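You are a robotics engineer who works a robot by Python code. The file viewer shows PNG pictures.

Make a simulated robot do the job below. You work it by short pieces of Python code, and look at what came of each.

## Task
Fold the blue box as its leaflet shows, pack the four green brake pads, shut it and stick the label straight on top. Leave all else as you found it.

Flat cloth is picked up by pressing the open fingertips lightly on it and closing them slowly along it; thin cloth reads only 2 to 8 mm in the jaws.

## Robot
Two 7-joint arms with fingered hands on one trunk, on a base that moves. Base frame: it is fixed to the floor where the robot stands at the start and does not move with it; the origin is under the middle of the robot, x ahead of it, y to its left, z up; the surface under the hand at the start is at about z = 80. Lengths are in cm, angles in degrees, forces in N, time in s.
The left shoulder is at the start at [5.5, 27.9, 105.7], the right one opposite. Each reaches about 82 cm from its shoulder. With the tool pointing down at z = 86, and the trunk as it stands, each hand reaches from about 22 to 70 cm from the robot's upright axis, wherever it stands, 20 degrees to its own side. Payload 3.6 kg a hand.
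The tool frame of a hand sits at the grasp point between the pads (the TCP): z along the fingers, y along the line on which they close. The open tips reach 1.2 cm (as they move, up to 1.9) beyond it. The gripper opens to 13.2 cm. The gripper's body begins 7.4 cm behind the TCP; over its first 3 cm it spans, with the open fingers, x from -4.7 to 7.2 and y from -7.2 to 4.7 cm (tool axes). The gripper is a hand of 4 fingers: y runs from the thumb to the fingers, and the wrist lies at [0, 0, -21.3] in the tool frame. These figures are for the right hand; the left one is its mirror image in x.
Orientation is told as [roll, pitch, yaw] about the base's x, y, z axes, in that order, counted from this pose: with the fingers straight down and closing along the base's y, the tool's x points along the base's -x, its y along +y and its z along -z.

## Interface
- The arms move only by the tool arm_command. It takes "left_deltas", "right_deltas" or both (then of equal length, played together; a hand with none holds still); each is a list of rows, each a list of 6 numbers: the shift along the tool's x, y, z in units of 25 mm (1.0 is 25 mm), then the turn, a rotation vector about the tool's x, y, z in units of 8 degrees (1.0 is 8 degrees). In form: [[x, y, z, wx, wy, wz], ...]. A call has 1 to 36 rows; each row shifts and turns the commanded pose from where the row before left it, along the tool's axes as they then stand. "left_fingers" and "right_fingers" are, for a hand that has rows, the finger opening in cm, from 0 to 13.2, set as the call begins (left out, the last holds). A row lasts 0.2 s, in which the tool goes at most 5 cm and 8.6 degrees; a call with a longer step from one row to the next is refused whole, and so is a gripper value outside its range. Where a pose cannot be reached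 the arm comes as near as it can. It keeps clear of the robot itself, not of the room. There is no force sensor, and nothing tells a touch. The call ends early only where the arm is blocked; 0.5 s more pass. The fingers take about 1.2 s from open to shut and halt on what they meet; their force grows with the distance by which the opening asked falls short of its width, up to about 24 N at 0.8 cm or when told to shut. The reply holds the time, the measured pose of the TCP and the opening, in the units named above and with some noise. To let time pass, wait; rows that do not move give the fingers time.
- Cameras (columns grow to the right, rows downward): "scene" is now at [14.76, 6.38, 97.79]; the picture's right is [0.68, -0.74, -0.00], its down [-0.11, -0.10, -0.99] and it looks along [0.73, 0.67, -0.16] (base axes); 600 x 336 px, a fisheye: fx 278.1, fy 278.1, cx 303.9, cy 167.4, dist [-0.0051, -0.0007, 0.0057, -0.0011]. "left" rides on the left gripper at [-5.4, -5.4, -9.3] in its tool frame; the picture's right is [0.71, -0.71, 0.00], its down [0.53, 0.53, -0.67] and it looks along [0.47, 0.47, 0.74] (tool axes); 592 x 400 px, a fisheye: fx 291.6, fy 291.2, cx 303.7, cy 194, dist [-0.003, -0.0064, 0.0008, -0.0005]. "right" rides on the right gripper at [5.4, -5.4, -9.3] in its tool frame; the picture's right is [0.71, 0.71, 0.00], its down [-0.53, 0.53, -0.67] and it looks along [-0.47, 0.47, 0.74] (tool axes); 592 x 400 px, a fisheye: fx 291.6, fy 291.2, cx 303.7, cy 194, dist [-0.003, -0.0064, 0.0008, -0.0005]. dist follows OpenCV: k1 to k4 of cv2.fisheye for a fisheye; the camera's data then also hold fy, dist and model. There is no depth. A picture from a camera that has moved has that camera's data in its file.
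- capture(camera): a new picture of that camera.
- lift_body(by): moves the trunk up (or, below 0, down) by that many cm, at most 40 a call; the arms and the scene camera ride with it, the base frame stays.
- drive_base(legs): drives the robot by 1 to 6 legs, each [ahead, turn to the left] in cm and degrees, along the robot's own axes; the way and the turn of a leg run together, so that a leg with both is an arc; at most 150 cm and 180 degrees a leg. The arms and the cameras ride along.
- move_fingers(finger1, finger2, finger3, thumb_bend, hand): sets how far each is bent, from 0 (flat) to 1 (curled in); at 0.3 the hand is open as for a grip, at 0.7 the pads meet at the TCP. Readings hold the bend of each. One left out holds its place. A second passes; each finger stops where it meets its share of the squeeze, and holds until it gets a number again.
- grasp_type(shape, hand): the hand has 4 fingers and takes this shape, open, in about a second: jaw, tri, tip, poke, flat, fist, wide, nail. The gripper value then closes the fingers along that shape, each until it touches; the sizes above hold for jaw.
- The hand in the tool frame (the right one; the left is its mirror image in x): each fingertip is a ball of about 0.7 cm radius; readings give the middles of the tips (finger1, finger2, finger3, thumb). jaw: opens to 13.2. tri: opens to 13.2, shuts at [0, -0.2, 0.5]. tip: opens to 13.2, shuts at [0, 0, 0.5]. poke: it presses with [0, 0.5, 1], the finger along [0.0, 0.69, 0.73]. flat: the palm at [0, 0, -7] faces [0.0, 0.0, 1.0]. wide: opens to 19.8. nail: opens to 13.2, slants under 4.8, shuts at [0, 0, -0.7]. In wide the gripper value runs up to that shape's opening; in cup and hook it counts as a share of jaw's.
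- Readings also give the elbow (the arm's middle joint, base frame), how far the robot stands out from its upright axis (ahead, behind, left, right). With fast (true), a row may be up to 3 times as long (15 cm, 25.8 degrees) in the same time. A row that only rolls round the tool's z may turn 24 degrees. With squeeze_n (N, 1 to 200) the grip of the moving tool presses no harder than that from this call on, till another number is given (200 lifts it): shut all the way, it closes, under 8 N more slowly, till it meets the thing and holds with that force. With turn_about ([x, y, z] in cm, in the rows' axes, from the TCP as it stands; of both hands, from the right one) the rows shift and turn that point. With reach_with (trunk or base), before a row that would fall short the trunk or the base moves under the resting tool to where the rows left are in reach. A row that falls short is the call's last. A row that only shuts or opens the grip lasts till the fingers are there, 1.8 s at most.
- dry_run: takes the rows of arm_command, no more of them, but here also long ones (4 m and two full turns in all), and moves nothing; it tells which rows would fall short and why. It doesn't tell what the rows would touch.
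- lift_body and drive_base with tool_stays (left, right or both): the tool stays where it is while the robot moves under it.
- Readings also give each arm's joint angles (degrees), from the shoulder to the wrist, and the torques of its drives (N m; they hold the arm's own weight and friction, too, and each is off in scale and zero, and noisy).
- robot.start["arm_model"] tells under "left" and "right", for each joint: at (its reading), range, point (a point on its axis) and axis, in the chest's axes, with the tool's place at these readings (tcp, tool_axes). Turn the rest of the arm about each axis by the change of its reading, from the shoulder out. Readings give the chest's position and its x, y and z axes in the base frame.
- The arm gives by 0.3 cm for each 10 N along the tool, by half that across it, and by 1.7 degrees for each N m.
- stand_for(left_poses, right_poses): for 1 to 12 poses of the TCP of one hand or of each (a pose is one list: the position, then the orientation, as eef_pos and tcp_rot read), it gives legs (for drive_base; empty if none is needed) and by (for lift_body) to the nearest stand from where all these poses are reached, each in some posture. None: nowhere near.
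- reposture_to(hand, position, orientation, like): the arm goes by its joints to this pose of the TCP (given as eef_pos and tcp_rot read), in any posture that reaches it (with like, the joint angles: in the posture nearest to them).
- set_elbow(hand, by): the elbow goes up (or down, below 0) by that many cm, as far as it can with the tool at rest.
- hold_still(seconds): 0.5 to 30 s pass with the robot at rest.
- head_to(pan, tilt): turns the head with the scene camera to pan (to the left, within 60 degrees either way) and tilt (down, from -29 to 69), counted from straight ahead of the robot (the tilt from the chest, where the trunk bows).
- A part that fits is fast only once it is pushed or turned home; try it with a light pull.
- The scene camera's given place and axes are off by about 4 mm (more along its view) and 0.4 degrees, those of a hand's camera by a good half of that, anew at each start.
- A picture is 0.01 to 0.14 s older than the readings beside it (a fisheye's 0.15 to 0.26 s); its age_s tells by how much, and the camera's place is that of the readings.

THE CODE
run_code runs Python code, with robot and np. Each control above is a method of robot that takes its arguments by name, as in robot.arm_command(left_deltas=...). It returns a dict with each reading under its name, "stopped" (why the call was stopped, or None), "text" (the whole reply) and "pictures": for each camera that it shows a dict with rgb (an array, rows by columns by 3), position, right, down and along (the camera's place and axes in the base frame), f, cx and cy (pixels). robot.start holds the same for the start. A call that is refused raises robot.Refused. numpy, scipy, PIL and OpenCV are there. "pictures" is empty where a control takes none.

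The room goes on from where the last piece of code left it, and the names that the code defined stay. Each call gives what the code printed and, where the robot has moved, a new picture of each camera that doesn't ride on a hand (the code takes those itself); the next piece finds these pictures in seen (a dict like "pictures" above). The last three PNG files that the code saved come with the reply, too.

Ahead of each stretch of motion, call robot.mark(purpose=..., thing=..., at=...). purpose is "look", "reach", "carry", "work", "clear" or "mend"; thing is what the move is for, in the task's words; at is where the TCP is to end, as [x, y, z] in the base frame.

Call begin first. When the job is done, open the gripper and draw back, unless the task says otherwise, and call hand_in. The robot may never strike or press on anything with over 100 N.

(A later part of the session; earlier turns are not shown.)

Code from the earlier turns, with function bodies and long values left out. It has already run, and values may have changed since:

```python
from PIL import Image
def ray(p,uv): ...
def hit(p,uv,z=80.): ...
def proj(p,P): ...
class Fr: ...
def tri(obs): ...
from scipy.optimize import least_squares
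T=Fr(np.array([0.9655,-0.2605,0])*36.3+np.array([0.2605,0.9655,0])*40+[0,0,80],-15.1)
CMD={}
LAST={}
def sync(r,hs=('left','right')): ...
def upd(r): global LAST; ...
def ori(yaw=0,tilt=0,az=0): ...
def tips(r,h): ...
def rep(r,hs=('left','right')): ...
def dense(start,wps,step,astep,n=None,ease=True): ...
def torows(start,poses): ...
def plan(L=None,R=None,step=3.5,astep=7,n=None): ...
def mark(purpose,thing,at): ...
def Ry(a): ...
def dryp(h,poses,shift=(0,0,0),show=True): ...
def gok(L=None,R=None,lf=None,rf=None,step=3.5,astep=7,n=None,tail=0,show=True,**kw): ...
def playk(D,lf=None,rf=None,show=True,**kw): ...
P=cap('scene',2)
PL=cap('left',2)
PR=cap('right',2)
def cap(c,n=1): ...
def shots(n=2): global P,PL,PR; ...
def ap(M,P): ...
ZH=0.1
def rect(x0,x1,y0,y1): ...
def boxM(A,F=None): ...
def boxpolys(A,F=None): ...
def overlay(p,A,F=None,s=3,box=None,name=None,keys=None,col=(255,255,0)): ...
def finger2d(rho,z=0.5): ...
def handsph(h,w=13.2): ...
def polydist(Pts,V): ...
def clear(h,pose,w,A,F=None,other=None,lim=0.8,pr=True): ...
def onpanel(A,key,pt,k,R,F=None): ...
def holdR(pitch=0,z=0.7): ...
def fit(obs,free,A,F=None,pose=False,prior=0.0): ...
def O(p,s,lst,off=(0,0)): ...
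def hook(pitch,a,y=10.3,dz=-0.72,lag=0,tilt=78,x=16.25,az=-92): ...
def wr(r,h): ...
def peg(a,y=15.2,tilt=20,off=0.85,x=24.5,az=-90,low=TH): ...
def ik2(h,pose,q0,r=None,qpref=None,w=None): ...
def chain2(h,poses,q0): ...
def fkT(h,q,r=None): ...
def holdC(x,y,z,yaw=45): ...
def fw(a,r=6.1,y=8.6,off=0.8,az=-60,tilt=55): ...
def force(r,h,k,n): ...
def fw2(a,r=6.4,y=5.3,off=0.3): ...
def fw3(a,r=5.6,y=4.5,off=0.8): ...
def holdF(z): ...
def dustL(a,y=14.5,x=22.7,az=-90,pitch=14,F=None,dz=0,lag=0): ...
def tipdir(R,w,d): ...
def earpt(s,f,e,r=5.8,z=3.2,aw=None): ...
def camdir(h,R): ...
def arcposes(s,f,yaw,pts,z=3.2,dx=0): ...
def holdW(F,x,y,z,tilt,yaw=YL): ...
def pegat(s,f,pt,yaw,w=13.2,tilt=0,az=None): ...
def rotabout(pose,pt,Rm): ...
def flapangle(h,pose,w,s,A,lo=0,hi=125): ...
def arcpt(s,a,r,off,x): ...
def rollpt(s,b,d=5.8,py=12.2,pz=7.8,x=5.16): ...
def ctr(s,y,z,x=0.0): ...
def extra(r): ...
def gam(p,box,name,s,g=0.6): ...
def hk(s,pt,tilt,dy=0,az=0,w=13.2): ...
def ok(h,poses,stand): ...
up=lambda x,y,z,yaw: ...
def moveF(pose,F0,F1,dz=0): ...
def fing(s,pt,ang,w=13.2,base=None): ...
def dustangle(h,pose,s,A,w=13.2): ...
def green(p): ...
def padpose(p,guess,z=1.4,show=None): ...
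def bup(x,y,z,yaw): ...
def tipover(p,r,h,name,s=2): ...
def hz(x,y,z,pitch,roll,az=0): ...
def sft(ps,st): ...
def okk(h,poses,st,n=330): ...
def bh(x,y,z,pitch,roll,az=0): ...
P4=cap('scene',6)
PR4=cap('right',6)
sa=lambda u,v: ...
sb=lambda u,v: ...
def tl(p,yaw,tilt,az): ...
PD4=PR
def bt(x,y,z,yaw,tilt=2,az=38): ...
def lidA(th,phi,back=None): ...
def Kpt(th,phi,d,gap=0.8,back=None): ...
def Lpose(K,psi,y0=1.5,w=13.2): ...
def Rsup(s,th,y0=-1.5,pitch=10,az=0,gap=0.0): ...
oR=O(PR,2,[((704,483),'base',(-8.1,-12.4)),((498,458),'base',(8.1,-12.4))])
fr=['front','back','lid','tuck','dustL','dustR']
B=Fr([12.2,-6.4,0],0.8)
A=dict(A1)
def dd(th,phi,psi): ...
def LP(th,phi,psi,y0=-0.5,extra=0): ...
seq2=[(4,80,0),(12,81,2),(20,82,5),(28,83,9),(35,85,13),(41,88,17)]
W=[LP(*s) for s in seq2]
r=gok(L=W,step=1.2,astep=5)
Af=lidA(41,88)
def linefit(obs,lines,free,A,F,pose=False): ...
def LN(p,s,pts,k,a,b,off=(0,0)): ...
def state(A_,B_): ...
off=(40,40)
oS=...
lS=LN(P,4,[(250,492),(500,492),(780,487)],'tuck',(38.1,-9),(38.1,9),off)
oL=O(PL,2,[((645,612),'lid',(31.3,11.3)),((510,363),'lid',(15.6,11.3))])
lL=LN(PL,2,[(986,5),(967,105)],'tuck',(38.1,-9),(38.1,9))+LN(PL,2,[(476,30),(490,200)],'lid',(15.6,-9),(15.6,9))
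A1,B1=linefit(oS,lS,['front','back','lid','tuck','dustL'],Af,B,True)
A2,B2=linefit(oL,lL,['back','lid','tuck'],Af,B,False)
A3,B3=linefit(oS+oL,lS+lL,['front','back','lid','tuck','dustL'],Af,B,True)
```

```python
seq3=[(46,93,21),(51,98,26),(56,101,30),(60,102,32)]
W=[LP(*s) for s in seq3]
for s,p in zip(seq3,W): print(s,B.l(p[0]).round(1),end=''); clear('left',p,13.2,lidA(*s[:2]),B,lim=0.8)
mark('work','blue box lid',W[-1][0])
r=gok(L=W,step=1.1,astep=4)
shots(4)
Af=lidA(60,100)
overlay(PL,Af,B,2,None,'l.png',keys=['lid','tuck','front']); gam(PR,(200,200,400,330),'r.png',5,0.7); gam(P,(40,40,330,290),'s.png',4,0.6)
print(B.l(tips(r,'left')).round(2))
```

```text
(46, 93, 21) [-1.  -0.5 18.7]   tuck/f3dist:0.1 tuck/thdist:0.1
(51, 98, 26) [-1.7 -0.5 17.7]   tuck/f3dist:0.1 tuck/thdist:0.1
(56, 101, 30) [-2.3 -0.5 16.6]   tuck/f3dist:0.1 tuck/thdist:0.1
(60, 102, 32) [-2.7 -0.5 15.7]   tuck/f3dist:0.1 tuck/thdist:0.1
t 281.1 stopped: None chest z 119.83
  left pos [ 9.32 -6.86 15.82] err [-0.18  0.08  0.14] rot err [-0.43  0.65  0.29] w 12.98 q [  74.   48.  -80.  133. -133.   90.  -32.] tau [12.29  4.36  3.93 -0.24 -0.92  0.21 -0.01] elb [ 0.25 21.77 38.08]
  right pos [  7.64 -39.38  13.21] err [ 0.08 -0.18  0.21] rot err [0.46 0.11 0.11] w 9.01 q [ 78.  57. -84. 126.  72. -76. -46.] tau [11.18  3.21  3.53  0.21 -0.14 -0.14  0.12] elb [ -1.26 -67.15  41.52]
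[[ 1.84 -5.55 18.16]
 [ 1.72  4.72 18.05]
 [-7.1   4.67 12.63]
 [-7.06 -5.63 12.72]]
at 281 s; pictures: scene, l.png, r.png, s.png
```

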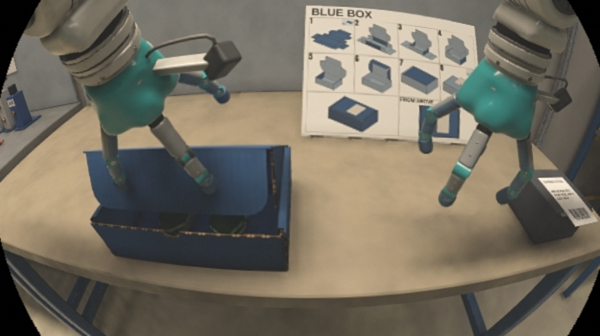

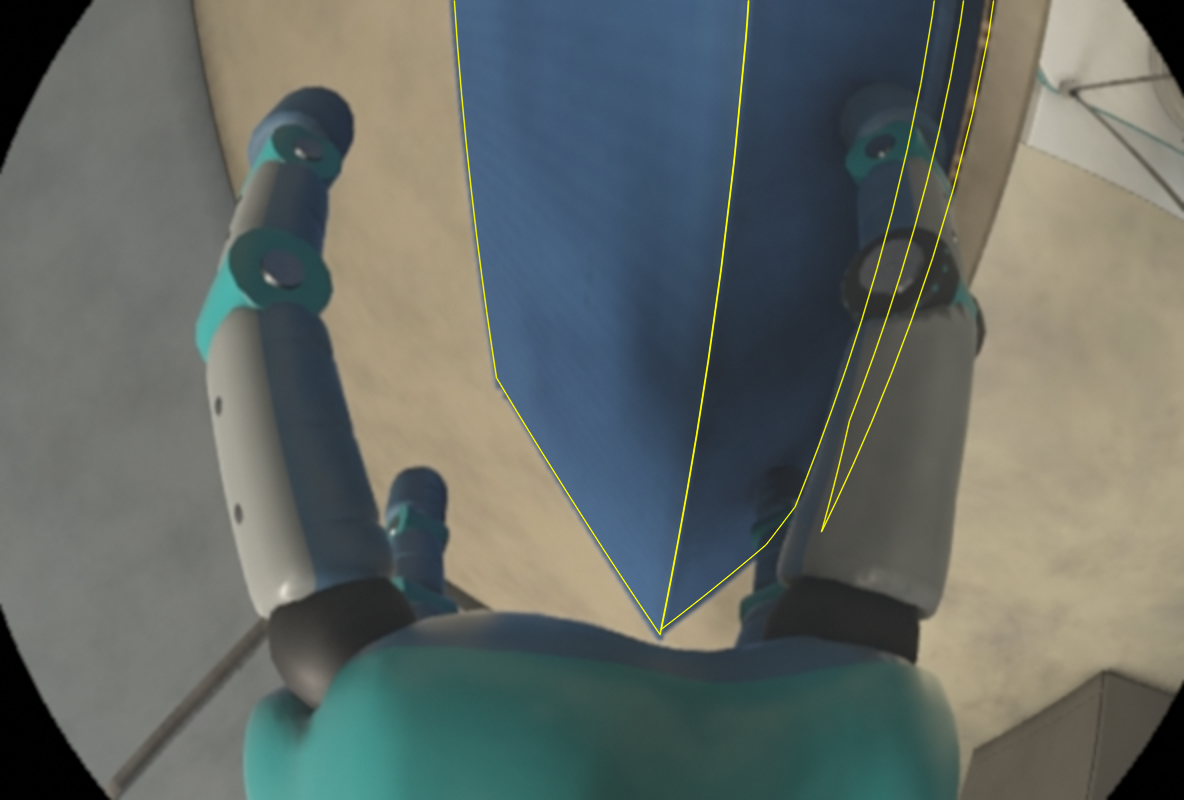

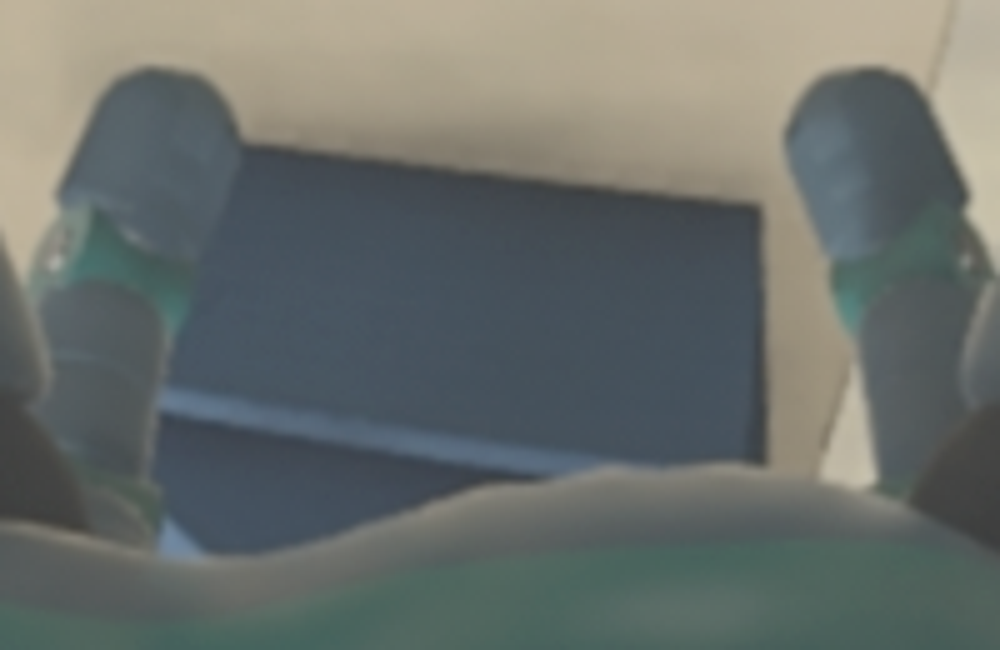

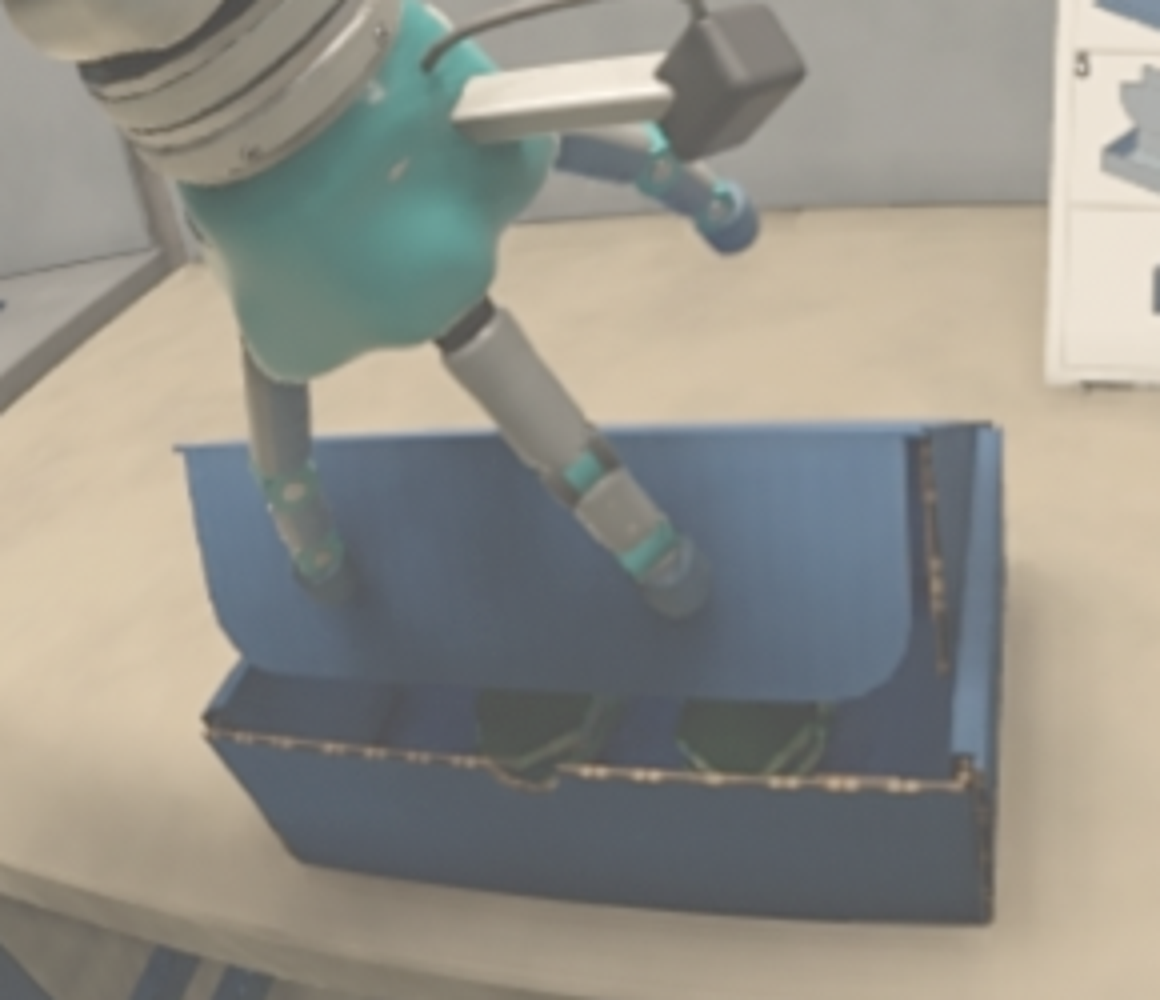

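```python
seq4=[(66,101,31),(71,99,27),(75,97,20)]
W=[LP(*s) for s in seq4]
K=Kpt(75,97,dd(75,97,20),gap=0.85); print(K)
more=[(K+[0,0.1],11,75,97),(K+[-0.8,0.2],5,79,92),(K+[-1.2,0.2],-1,86,86),(np.array([K[0]-1.2,8.8]),-5.5,91,83)]
for k,psi,th,phi in more: W.append(Lpose(k,psi,-0.5))
sts=[s[:2] for s in seq4]+[m[2:] for m in more]
for s,p in zip(sts,W):
    tp=B.l(np.array(LAST['left_fingertips'])@p[1].T+p[0]); print(s,'rear',tp[0].round(1),'front',tp[3].round(1),end=''); clear('left',p,13.2,lidA(*s),B,lim=0.8)
dryp('left',W); chain2('left',W,LAST['left_joint angles']);
```

```text
[-7.81  8.72]
(66, 101) rear [ 1.6 -5.7 16.3] front [-7.3 -5.7 10.9]   tuck/f3dist:0.1 tuck/thdist:0.1
(71, 99) rear [ 1.6 -5.7 14.4] front [-7.7 -5.7  9.7]   tuck/f3dist:0.1 tuck/thdist:0.1
(75, 97) rear [ 1.9 -5.7 12.3] front [-7.9 -5.7  8.7]   tuck/f3dist:0.1 tuck/thdist:0.1 front/f3dist:0.7 front/thdist:0.7 tuck/f3mid:0.7 tuck/thmid:0.7 lid/f3mid:0.8 lid/thmid:0.8
(75, 97) rear [ 2.4 -5.7 10.8] front [-7.9 -5.7  8.8]   tuck/f3dist:0.1 tuck/thdist:0.1 lid/f3mid:0.3 lid/thmid:0.3 tuck/f3mid:0.3 tuck/thmid:0.3 lid/f3prox:0.6 lid/thprox:0.6 tuck/f3prox:0.6
(79, 92) rear [ 1.7 -5.7  9.8] front [-8.7 -5.7  8.9]   lid/f1dist:0.1 lid/f2dist:0.1 front/f3dist:0.6 front/thdist:0.6 tuck/f3dist:0.8 tuck/thdist:0.8
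(86, 86) rear [ 1.4 -5.7  8.8] front [-9.1 -5.7  8.9]   lid/f1dist:-0.1 lid/f2dist:-0.1 front/f3dist:0.6 front/thdist:0.6
(91, 83) rear [ 1.3 -5.7  7.8] front [-9.1 -5.7  8.8]   lid/f1dist:-0.4 lid/f2dist:-0.4 front/f3dist:0.5 front/thdist:0.5
every row is in reach
    [  89.   46.  -99.  132. -133.   78.  -21.] err 0.00 elb [ 2. 19. 44.]
    [  88.   46. -100.  129. -130.   74.  -23.] err 0.00 elb [ 2. 19. 44.]
    [  86.   46.  -98.  124. -122.   71.  -31.] err 0.00 elb [ 2. 19. 43.]
    [  85.   46.  -95.  117. -110.   68.  -41.] err 0.00 elb [ 2. 19. 42.]
    [  84.   45.  -94.  113. -102.   68.  -47.] err 0.00 elb [ 2. 19. 42.]
    [ 84.  45. -94. 109. -95.  69. -53.] err 0.00 elb [ 2. 19. 41.]
    [ 83.  43. -93. 105. -89.  69. -58.] err 0.00 elb [ 2. 19. 41.]
at 281 s; pictures: scene
```

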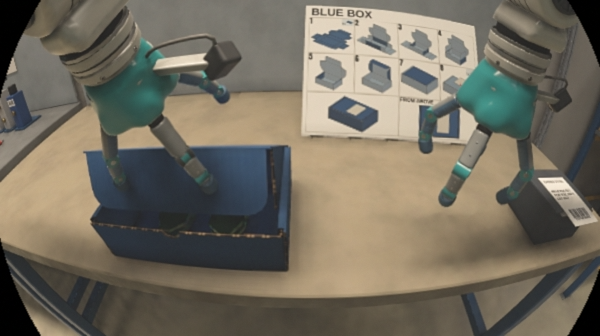

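```python
mark('work','blue box lid',W[-1][0])
r=gok(L=W,step=0.9,astep=3.5)
shots(4)
Af=lidA(91,83)
overlay(PL,Af,B,2,None,'l.png',keys=['lid','front','topL']); gam(PR,(200,200,400,330),'r.png',5,0.7); gam(P,(40,40,330,290),'s.png',4,0.6)
print(B.l(tips(r,'left')).round(2))
```

```text
t 284.0 stopped: None chest z 119.8
  left pos [ 8.64 -6.81  8.91] err [0.26 0.15 0.11] rot err [ 0.01 -0.41  0.41] w 13.14 q [ 71.  43. -77. 105. -98.  82. -59.] tau [11.84  3.68  3.25  1.79  0.46  0.04 -0.15] elb [ 0.77 20.33 35.23]
  right pos [  7.69 -39.38  13.19] err [ 0.13 -0.17  0.19] rot err [0.39 0.04 0.2 ] w 9.01 q [ 78.  57. -84. 126.  72. -76. -46.] tau [11.55  3.58  3.78 -0.21 -0.14 -0.15  0.1 ] elb [ -1.26 -67.15  41.52]
[[ 1.61 -5.55  8.03]
 [ 1.52  4.94  7.9 ]
 [-8.84  4.74  8.87]
 [-8.64 -5.55  8.91]]
at 284 s; pictures: scene, l.png, r.png, s.png
```

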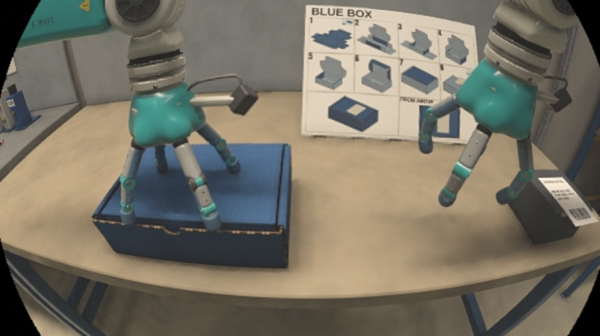

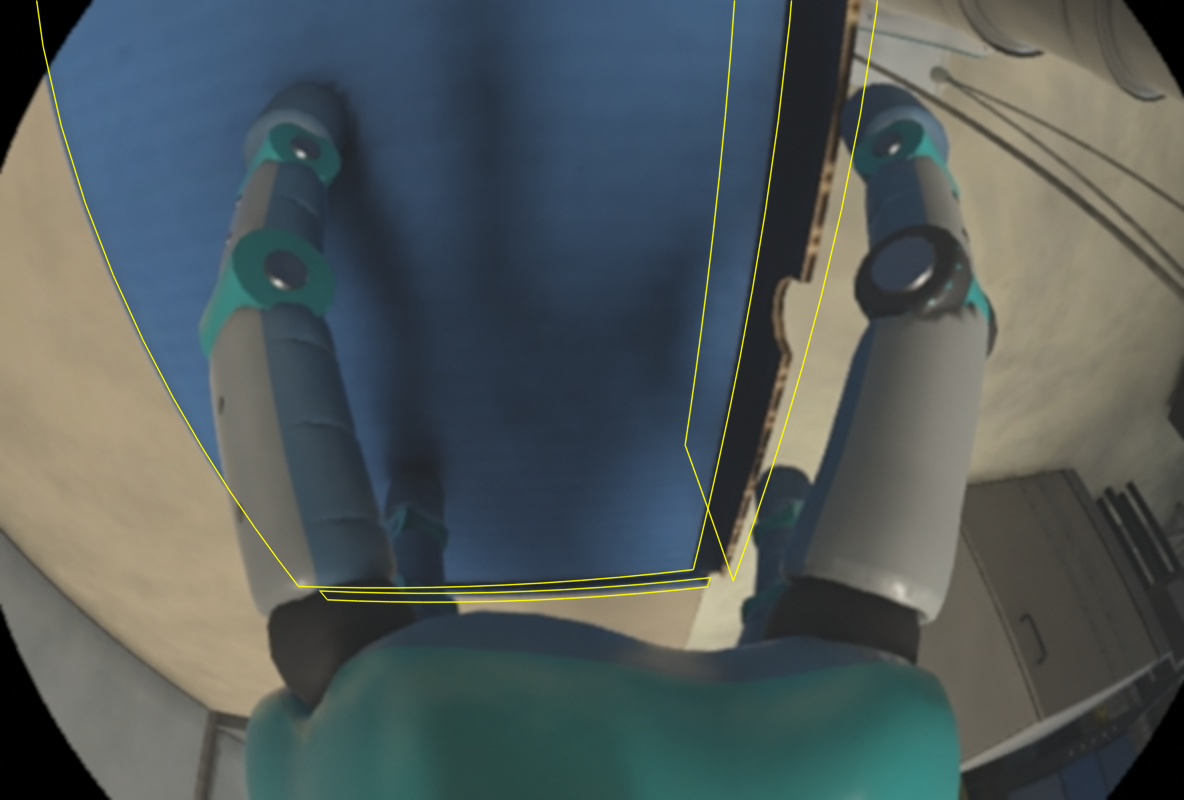

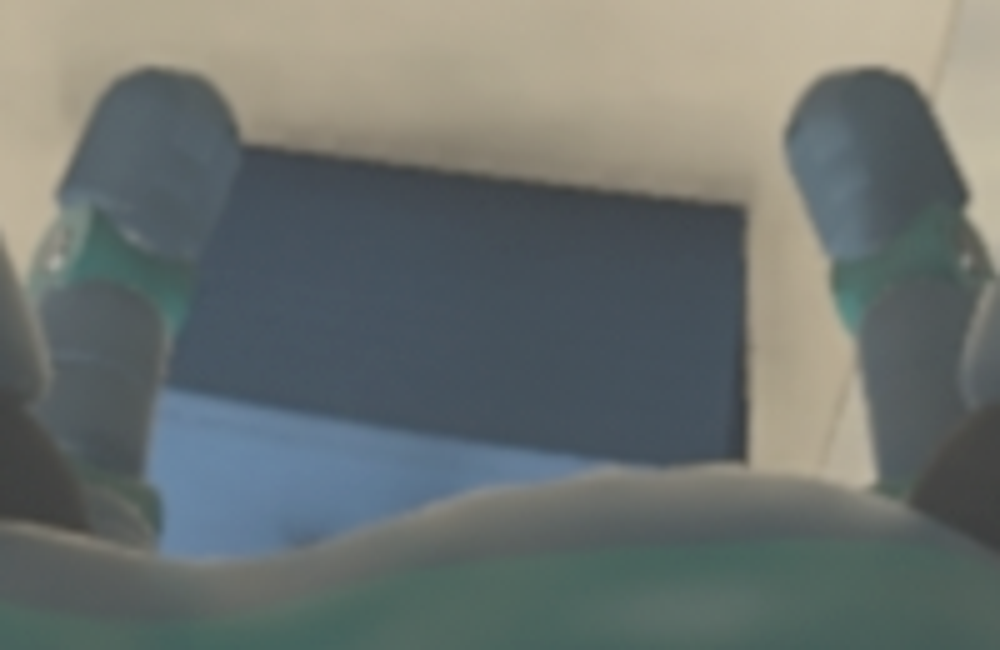

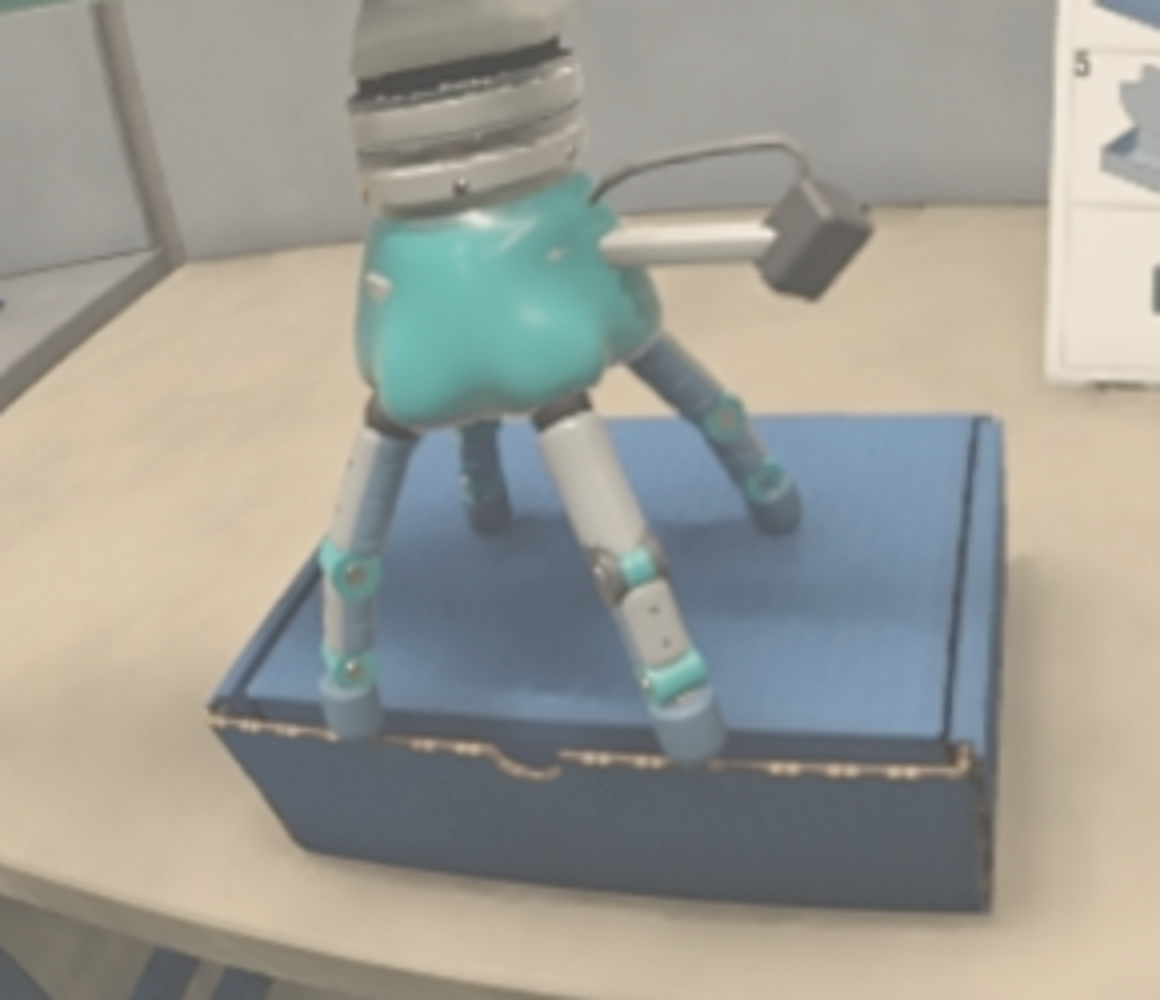

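```python
B=Fr([12.65,-6.4,0],0.8); A=lidA(90,83); A['front']=86
LX,LY,LZ=1.73,-64.45,6.95
def pick(roll,az,p0,back=0,dz=0,depth=1.0):
    R=ori(roll+az,90-p0,az); return (np.array([LX+depth-back,LY,LZ+dz])-R@np.array([0,0,0.5]),R)
def place(roll,az,p0,pitch,h=0):
    R=B.R@Ry(pitch)@ori(roll+az,90-p0,az); far=B.w([5.7,-1.9,7.75+h]); pin=far-B.R@Ry(pitch)@np.array([10.4,0,0])
    return (pin-R@np.array([0,0,0.5]),R)
print(Ry(20)@[1,0,0])
def tryp(h,wps,n=150):
    D=dense(CMD[h],wps,5,12,min(36,dense(CMD[h],wps,5,12)))
    t=robot.dry_run(**{h+'_deltas':torows(CMD[h],D)})['text'].split('\n')[0]
    return 'ok' if t.startswith('every') else t[27:n]+' /%d'%len(D)
for roll in (45,135):
  for az in (0,15,25):
    for p0 in (0,10):
        w1=[hz(7,-44,8.5,50,roll if roll==45 else 80,az/2),hz(2,-52,7.5,22,roll if roll==45 else 115,az),pick(roll,az,p0,4),pick(roll,az,p0)]
        w2=[pick(roll,az,p0,0,4),hz(6,-45,12,p0+5,roll,az),place(roll,az,p0,15,3),place(roll,az,p0,18)]
        print(roll,az,p0,'|',tryp('right',w1,110),'|',tryp('right',w1+w2,110))
```

```text
[ 0.94  0.   -0.34]
45 0 0 | ok | : row 21 (row 21: the arm would meet the robot's body; short by 3.4 cm and 4.0 degr /21
45 0 10 | ok | : row 21 (row 21: the arm would meet the robot's body; short by 2.3 cm and 2.0 degr /21
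45 15 0 | ok | ok
45 15 10 | ok | ok
45 25 0 | ok | ok
45 25 10 | ok | ok
135 0 0 | ok | : row 24 (row 24: the arm would meet the robot's body; short by 3.2 cm and 4.0 degr /24
135 0 10 | ok | : row 24 (row 24: the arm would meet the robot's body; short by 2.3 cm and 2.0 degr /24
135 15 0 | ok | ok
135 15 10 | ok | ok
135 25 0 | ok | ok
135 25 10 | ok | ok
at 284 s; pictures: scene
```

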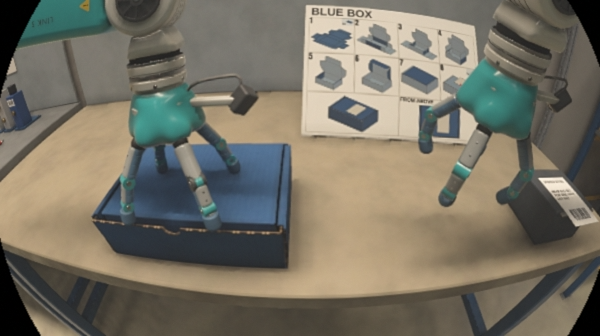

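```python
roll,az,p0=135,15,4
w1=[hz(6,-44,9,50,80,8),hz(-1.5,-52,7.5,20,118,15),pick(roll,az,p0,4.2)]
cl=CMD['left']
Lw=[(cl[0]+[0,0,3],cl[1]),bup(2,3,17,-45)]
D=plan(L=Lw,R=w1,step=3.0,astep=7.8); print(len(D['right']))
chain2('right',w1+[pick(roll,az,p0),pick(roll,az,p0,0,4),hz(6,-45,12,p0+5,roll,az),place(roll,az,p0,15,3),place(roll,az,p0,18),place(roll,az,p0,10)],LAST['right_joint angles'])
# clearance of the right hand to dispenser + label
def dbox(C,lo,hi): return np.linalg.norm(np.maximum(np.maximum(np.array(lo)-C,C-np.array(hi)),0),axis=1)
for p in D['right']:
    S,N=handsph('right',7); C=S[:,:3]@p[1].T+p[0]
    print(p[0].round(1),'disp %.1f label %.1f bench %.1f'%((dbox(C,(4,-69.9,0),(15.5,-58.2,7))-S[:,3]).min(),(dbox(C,(1.7,-68.3,6.9),(13,-60.6,7))-S[:,3]).min(),(dbox(C,(0.3,-86,-3),(60,50,0))-S[:,3]).min()))
print(robot.dry_run(**{h+'_deltas':torows(CMD[h],d) for h,d in D.items()})['text'][:200])
```

```text
18
    [ 49.  65. -83. 142.  13. -77. -78.] err 0.00 elb [ -9. -74.  33.]
    [  2.  80. -73. 137. -65. -57. -94.] err 0.00 elb [-27. -80.  32.]
    [ -7.  85. -69. 113. -99. -67. -69.] err 0.00 elb [-29. -80.  35.]
    [ -4.  83. -65. 111. -97. -60. -68.] err 0.00 elb [-28. -80.  34.]
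    [ -6.  90. -62. 118. -93. -60. -69.] err 0.00 elb [-28. -81.  37.]
    [  13.   66.  -70.  135.  -58.  -60. -123.] err 0.00 elb [-22. -77.  25.]
    [  52.   -1.  -85.   99.  -23.  -93. -135.] err 0.00 elb [ -4. -42.  20.]
    [  56.   -1.  -89.   97.  -16.  -93. -127.] err 0.00 elb [ -3. -42.  22.]
    [  45.   -2.  -88.   92.  -35.  -87. -133.] err 0.00 elb [ -7. -43.  17.]
[  7.3 -39.9  12.4] disp 14.2 label 16.4 bench 10.4
[  7.1 -40.6  11.8] disp 13.0 label 15.2 bench 9.5
[  6.9 -41.3  11.3] disp 11.8 label 14.1 bench 8.6
[  6.7 -42.   10.7] disp 10.7 label 13.1 bench 7.7
[  6.4 -42.7  10.1] disp 9.7 label 12.1 bench 6.8
[  6.2 -43.4   9.5] disp 8.8 label 11.2 bench 5.9
[  5.9 -44.1   9. ] disp 8.0 label 10.3 bench 5.0
[  4.8 -45.3   8.8] disp 6.8 label 9.2 bench 4.4
[  3.7 -46.5   8.5] disp 5.8 label 8.1 bench 3.9
[  2.6 -47.7   8.3] disp 4.9 label 7.1 bench 3.6
[  1.5 -48.8   8.1] disp 4.2 label 6.2 bench 3.4
[  0.4 -50.    7.9] disp 3.9 label 5.4 bench 3.4
[ -0.7 -51.2   7.7] disp 4.1 label 4.8 bench 3.5
[ -1.5 -52.9   7.5] disp 3.9 label 4.0 bench 3.6
[ -1.6 -55.8   7.3] disp 3.7 label 2.6 bench 3.3
[ -1.7 -58.8   7.2] disp 4.0 label 2.4 bench 3.2
[ -1.8 -61.7   7.1] disp 4.3 label 2.7 bench 3.0
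[ -2.  -64.6   7. ] disp 4.2 label 3.0 bench 2.9
every row is in reach
left fingertips at the last pose, as now bent (base frame): [[62.7, 16.0, 96.6], [65.2, 26.1, 96.5], [55.1, 28.6, 96.5], [52.7, 18.6, 96.6]]
right fingertips at the last pose, as
at 284 s; pictures: scene
```

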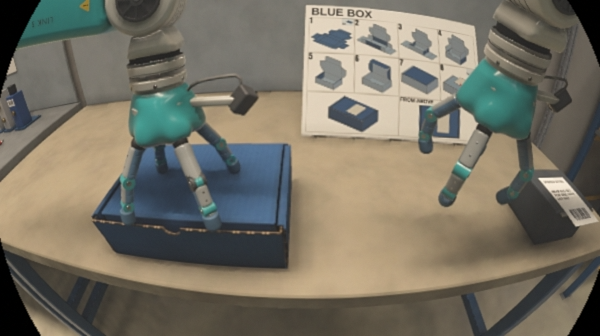

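```python
f=T.l(hit(PD4,(90,65),0.))[0]; print('rack foot',f.round(0))
if f[1]<-100:
    mark('reach','label',pick(roll,az,p0)[0])
    r=playk(D,rf=4.0)
    shots(5)
    Image.fromarray(PR['rgb']).resize((1184,800),Image.LANCZOS).save('r.png'); gam(P,(40,90,330,290),'s.png',4,0.6); gam(PL,(0,0,592,400),'l.png',2,0.7)
    print(tips(r,'right').round(2))
```

```text
rack foot [  21. -160.  -80.]
t 287.1 stopped: None chest z 119.8
  left pos [10.53 -5.57 13.56] err [-4.08 -2.2  -3.44] rot err [-0.27  3.88  0.27] w 13.09 q [ 75.  46. -75. 105. -93.  85. -61.] tau [14.65  5.31  4.61  1.18  0.12  0.12 -0.09] elb [ 0.49 20.82 38.75]
  right pos [  4.86 -45.54   8.77] err [ 6.82 19.04  1.79] rot err [ 35.68  46.12 -26.12] w 4.04 q [  96.   45. -147.  144.   -5.  -80.  -31.] tau [ 9.66  2.94  0.56  1.52 -0.16 -0.62  0.13] elb [  1.91 -60.78  46.18]
[[  5.5  -48.03   8.36]
 [  3.36 -45.61   6.58]
 [  4.9  -42.91   8.51]
 [  7.07 -45.32  10.34]]
at 287 s; pictures: scene, r.png, s.png, l.png
```

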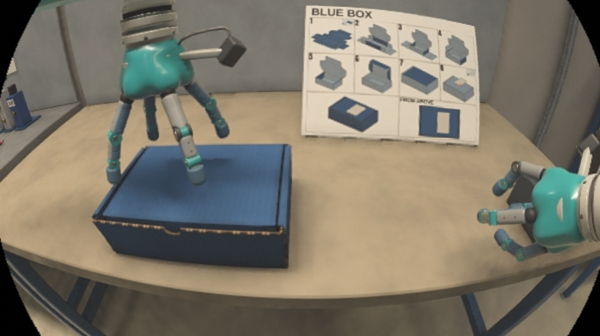

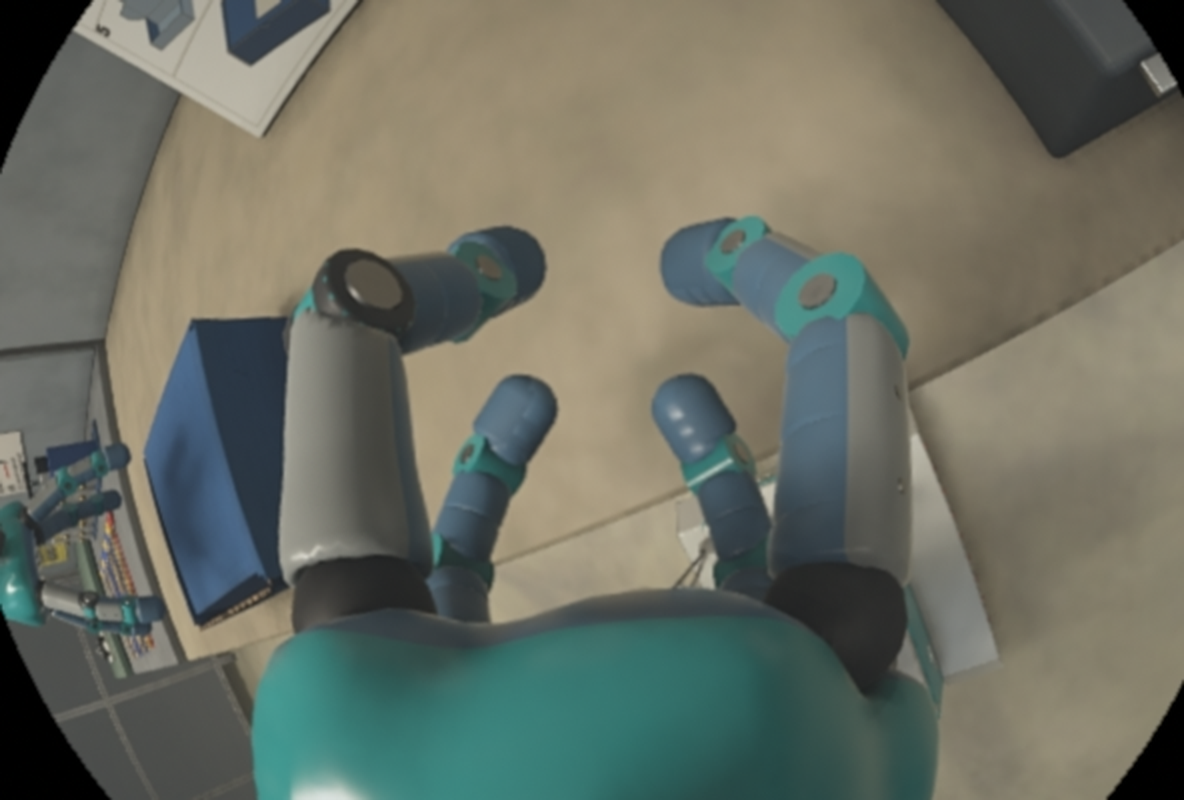

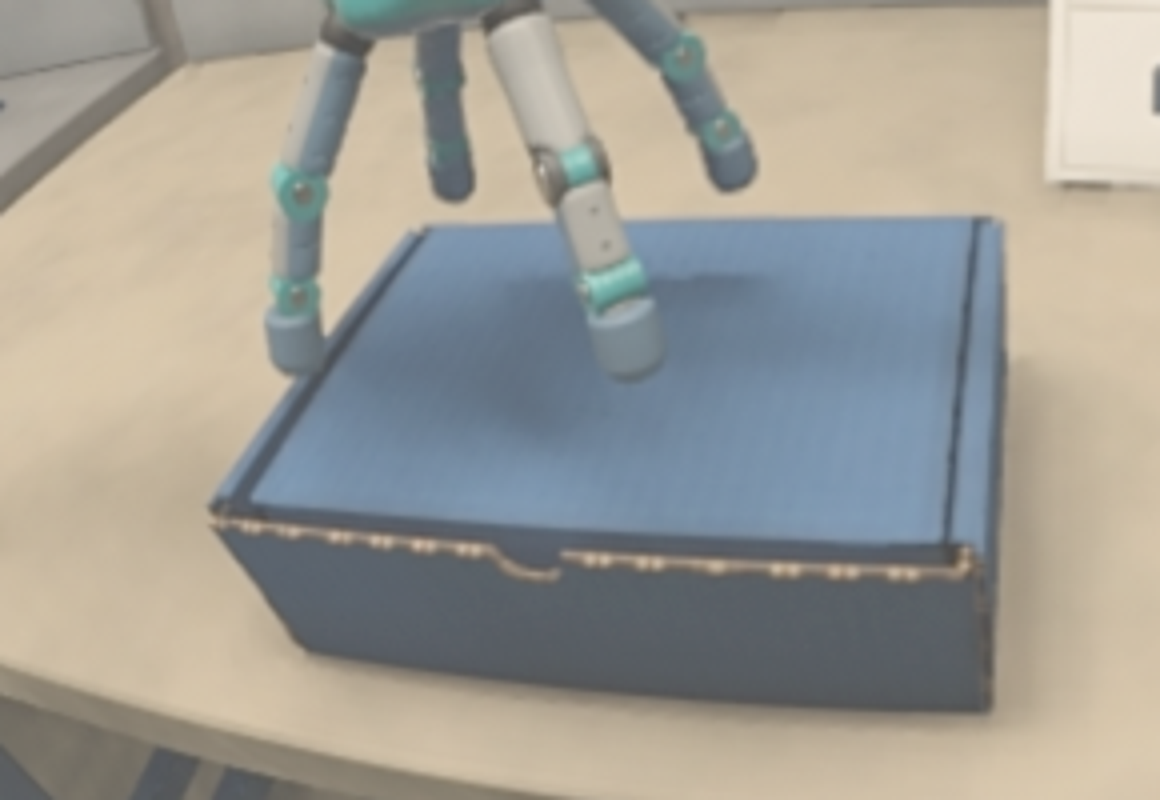

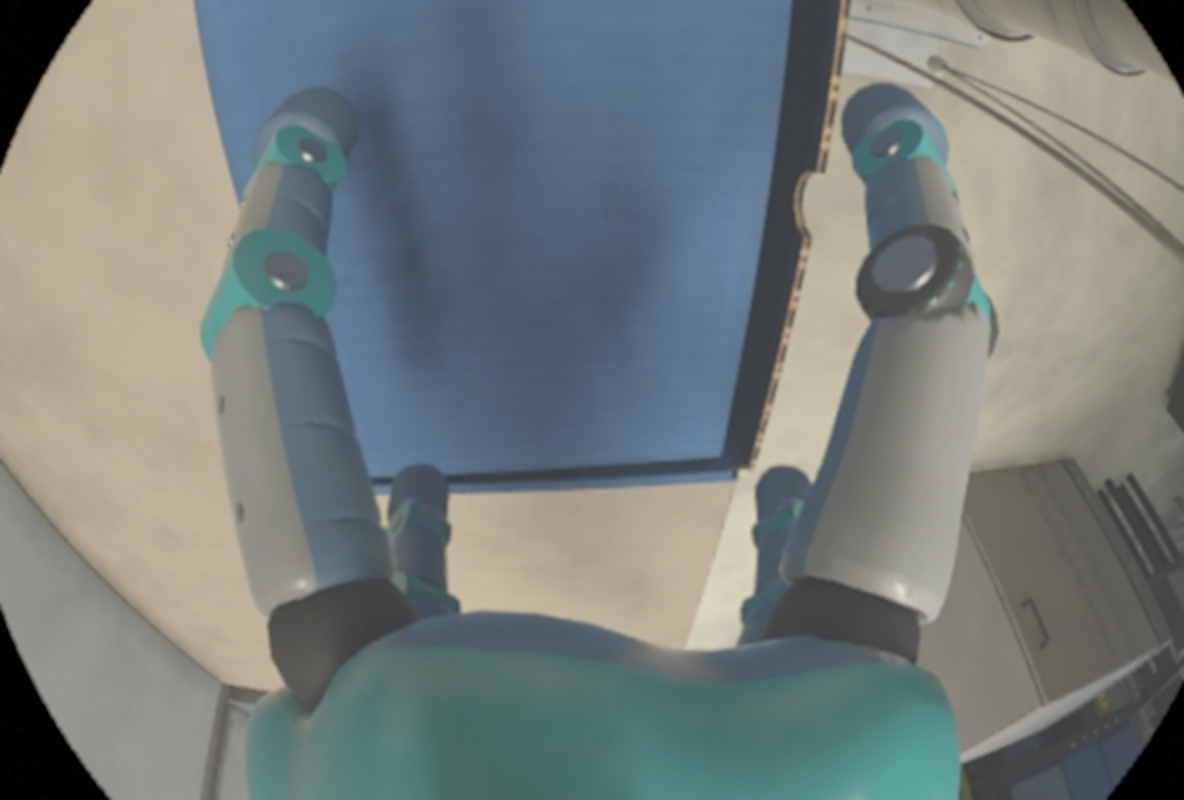

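```python
print([l for l in r['text'].split('\n') if 'short' in l or 'row' in l or 'joint' in l.lower() and 'end' in l][:4])
print(r['text'][-700:])
sync(LAST)
cur=CMD['right']; zt=cur[1][:,2]; print('pitch',np.degrees(np.arcsin(-zt[2])),'az',np.degrees(np.arctan2(zt[1],zt[0])))
qR=LAST['right_joint angles']
cands={
 'a':[hz(5.5,-46,6.8,25,100,12),hz(2,-49,7,10,120,15),hz(-1.8,-54,7,4,135,15),pick(roll,az,p0,4.2)],
 'b':[hz(7,-45.5,7,30,92,10),hz(5,-47,7,10,112,15),hz(-1,-52,7,4,130,15),pick(roll,az,p0,4.2)],
}
for k,w in cands.items():
    D=dense(cur,w,3,7.8,dense(cur,w,3,7.8)); print(k,len(D)); dryp('right',D); chain2('right',w,qR)
```

```text
['right hand out of reach, approached as far as the arm can: row 9 (row 9: joint 3, 4 at its end (1 is at the shoulder); short by 1.4 cm and 6.0 degrees)']
5.3, -146.6, 143.7, -4.9, -79.5, -30.9]
right_joint torques: [9.66, 2.94, 0.56, 1.52, -0.16, -0.62, 0.13]
right_elbow: [31.48, -30.02, 126.18]
right hand out of reach, approached as far as the arm can: row 9 (row 9: joint 3, 4 at its end (1 is at the shoulder); short by 1.4 cm and 6.0 degrees)
left joints allow a turn about the tool's z of: [110.0, -230.0]
right joints allow a turn about the tool's z of: [210.0, -140.0]
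trunk travel left (down, up): [-47.5, 20.1]
robot x, y, heading: [9.77, 16.95, -14.6]
stands out: [48.0, 25.8, 48.1, 46.9]
chest position: [10.42, 16.72, 119.8]
chest axes: [[0.9674, -0.253, -0.0156], [0.253, 0.9675, 0.0], [0.015, -0.0039, 0.9999]]
head pan, tilt: [0.0, 36.0]
pitch 44.27820455949175 az 7.960785495091718
a 13
every row is in reach
    [ 32.  67. -90. 136. -39. -69. -86.] err 0.00 elb [-16. -76.  28.]
    [  4.  69. -72. 129. -73. -58. -94.] err 0.00 elb [-26. -78.  26.]
    [ -8.  74. -67. 123. -92. -61. -92.] err 0.00 elb [-30. -79.  29.]
    [  -9.   85.  -67.  113. -100.  -66.  -69.] err 0.00 elb [-30. -80.  35.]
b 13
every row is in reach
    [ 38.  66. -90. 136. -27. -71. -80.] err 0.00 elb [-13. -75.  29.]
    [  9.  65. -72. 127. -67. -57. -90.] err 0.00 elb [-24. -76.  25.]
    [ -7.  71. -67. 124. -90. -59. -92.] err 0.00 elb [-30. -78.  27.]
    [  -9.   85.  -67.  113. -100.  -66.  -69.] err 0.00 elb [-30. -80.  35.]
at 287 s; pictures: scene
```

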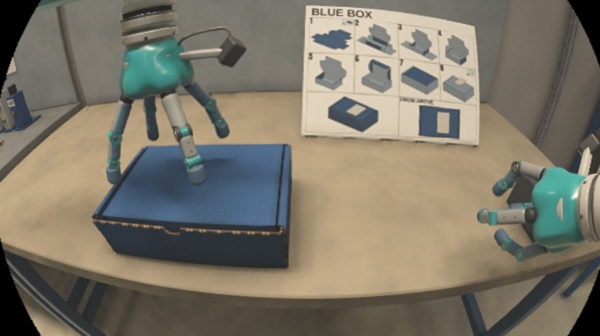

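```python
mark('mend','label',CMD['right'][0])
r=upd(robot.set_elbow(hand='right',by=-13)); sync(r); rep(r)
w=cands['a']
D=plan(L=[bup(2,3,17,-45)],R=w,step=3.0,astep=7.8)
for p in D['right']:
    S,N=handsph('right',4); C=S[:,:3]@p[1].T+p[0]
    print(p[0].round(1),'disp %.1f label %.1f bench %.1f'%((dbox(C,(4,-69.9,0),(15.5,-58.2,7))-S[:,3]).min(),(dbox(C,(1.7,-68.3,6.9),(13,-60.6,7))-S[:,3]).min(),(dbox(C,(0.3,-86,-3),(60,50,0))-S[:,3]).min()))
```

```text
t 287.6 stopped: None chest z 119.8
  left pos [10.53 -5.57 13.57] err [0. 0. 0.] rot err [0. 0. 0.] w 13.09 q [ 75.  46. -75. 105. -93.  85. -61.] tau [14.3   5.3   4.51  1.    0.08  0.06 -0.13] elb [ 0.49 20.82 38.75]
  right pos [  4.86 -45.55   8.76] err [0. 0. 0.] rot err [0. 0. 0.] w 4.04 q [  96.   45. -147.  144.   -5.  -80.  -31.] tau [10.    3.06  0.06  1.53 -0.26 -0.58  0.07] elb [  1.91 -60.78  46.18]
[  5.  -45.7   8.2] disp 7.3 label 9.5 bench 4.3
[  5.2 -45.8   7.6] disp 6.9 label 9.2 bench 3.4
[  5.4 -46.    7. ] disp 6.6 label 8.9 bench 2.7
[  4.9 -46.5   6.8] disp 6.1 label 8.4 bench 2.4
[  3.9 -47.4   6.9] disp 5.7 label 7.8 bench 2.4
[  2.9 -48.2   6.9] disp 5.5 label 7.2 bench 2.5
[  1.9 -49.1   7. ] disp 5.3 label 6.7 bench 2.7
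[  0.2 -51.4   7. ] disp 4.5 label 5.7 bench 3.0
[ -1.5 -53.6   7. ] disp 4.6 label 4.8 bench 3.5
[ -1.8 -56.2   7. ] disp 4.3 label 3.4 bench 3.7
[ -1.9 -59.    7. ] disp 4.3 label 2.4 bench 3.7
[ -1.9 -61.8   7. ] disp 4.4 label 2.4 bench 3.7
[ -2.  -64.6   7. ] disp 4.4 label 2.5 bench 3.7
at 288 s; pictures: scene
```

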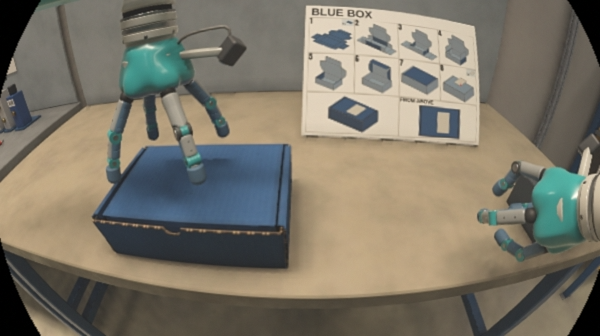

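```python
print([l for l in r['text'].split('\n') if 'elbow' in l])
mark('reach','label',pick(roll,az,p0)[0])
r=playk(D,lf=5.0)
print([l for l in r['text'].split('\n') if 'short' in l])
shots(5)
Image.fromarray(PR['rgb']).resize((1184,800),Image.LANCZOS).save('r.png')
print(tips(r,'right').round(2))
```

```text
['left_elbow: [51.36, 49.14, 118.75]', 'right_elbow: [31.48, -30.02, 126.18]']
t 290.7 stopped: None chest z 120.05
  left pos [14.56 -3.29 16.96] err [-0.04  0.08 -0.04] rot err [-0.21 -0.36 -0.1 ] w 5.07 q [ 78.  49. -73. 101. -93.  86. -68.] tau [14.48  5.59  4.58  0.95  0.02  0.07 -0.09] elb [ 0.25 22.05 40.33]
  right pos [ -1.94 -64.72   7.11] err [ 0.01 -0.15  0.13] rot err [-0.03 -0.34 -0.07] w 4.04 q [  38.   82. -128.  112.  -88.  -89.  -70.] tau [ 3.87  8.93 -1.38  1.66 -0.29 -0.84  0.09] elb [-18.8  -78.84  35.79]
[]
[[ -0.89 -66.31   8.89]
 [ -1.15 -66.4    5.21]
 [ -2.08 -62.87   5.23]
 [ -1.85 -62.73   8.94]]
at 291 s; pictures: scene, r.png
```

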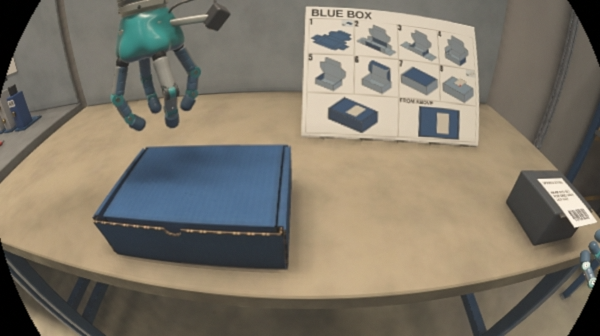

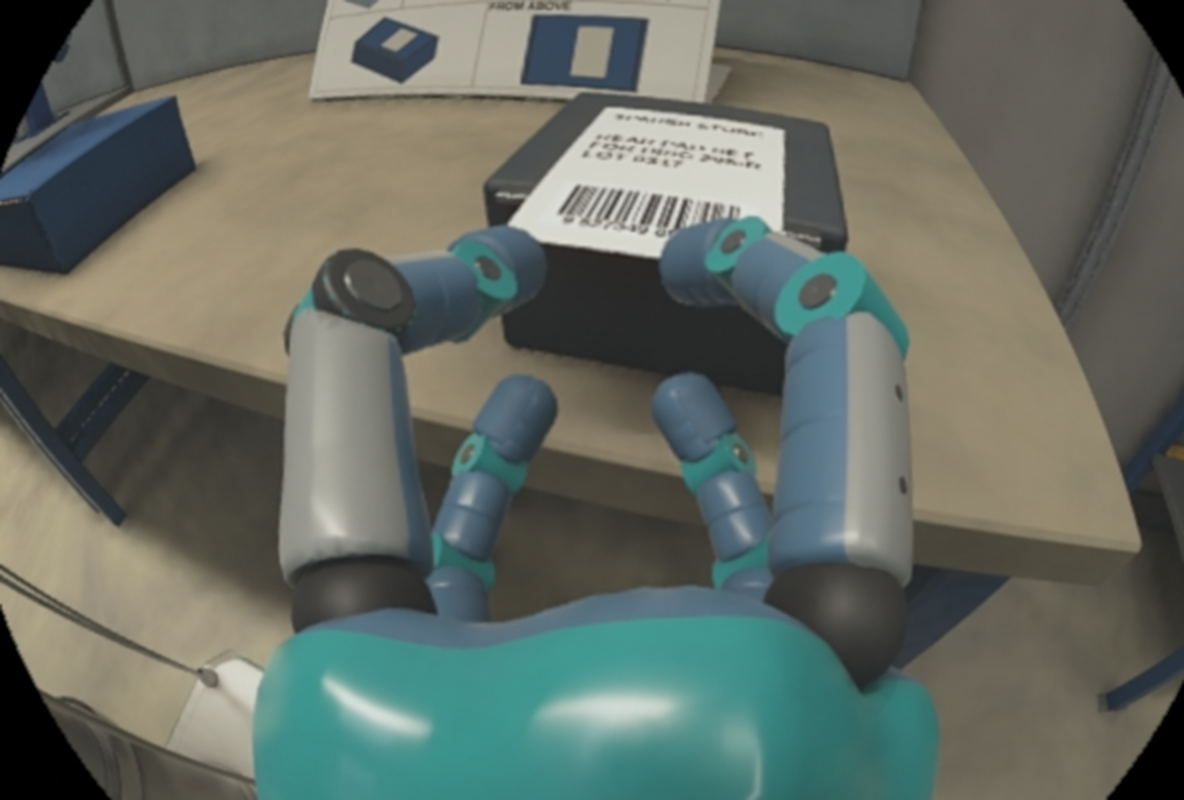

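```python
PD5=PR; h2=lambda u,v:np.array([u,v])/2-.5
X,e=tri([(PR,h2(605,108)),(PR4,sb(710,706))]); print('RL',T.l(X).round(2),e)
X,e=tri([(PR,h2(785,121)),(P4,sa(590,213))]); print('RR',T.l(X).round(2),e)
for z in (6.7,6.95,7.2):
    print(z,[T.l(hit(PR,h2(*uv),80+z))[0][:2].round(2).tolist() for uv in ((605,108),(785,121),(545,244),(660,256),(509,223),(783,228))], [T.l(hit(PR4,sb(*b),80+z))[0][:2].round(2).tolist() for b in ((447,102),(98,224),(710,706))])
print('bar',[T.l(hit(PR,h2(*uv),86.7))[0][:2].round(2).tolist() for uv in ((497,197),(820,243))])
gam(PR,(230,30,440,150),'a.png',5,0.6)
```

```text
RL [ 13.04 -60.38   7.35] [1.3, 1.3]
RR [ 13.08 -67.92   7.61] [3.2, 1.4]
6.7 [[15.29, -59.84], [16.81, -68.17], [2.74, -61.5], [2.95, -64.78], [3.68, -59.99], [5.79, -68.14]] [[1.86, -60.71], [1.92, -68.39], [13.53, -60.7]]
6.95 [[14.54, -60.04], [16.02, -68.13], [2.36, -61.66], [2.56, -64.84], [3.27, -60.19], [5.31, -68.11]] [[1.8, -60.54], [1.85, -68.11], [13.29, -60.53]]
7.2 [[13.79, -60.25], [15.23, -68.1], [1.97, -61.81], [2.17, -64.9], [2.85, -60.39], [4.84, -68.07]] [[1.73, -60.37], [1.78, -67.83], [13.05, -60.36]]
bar [[5.28, -58.87], [5.28, -69.31]]
at 291 s; pictures: a.png
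```

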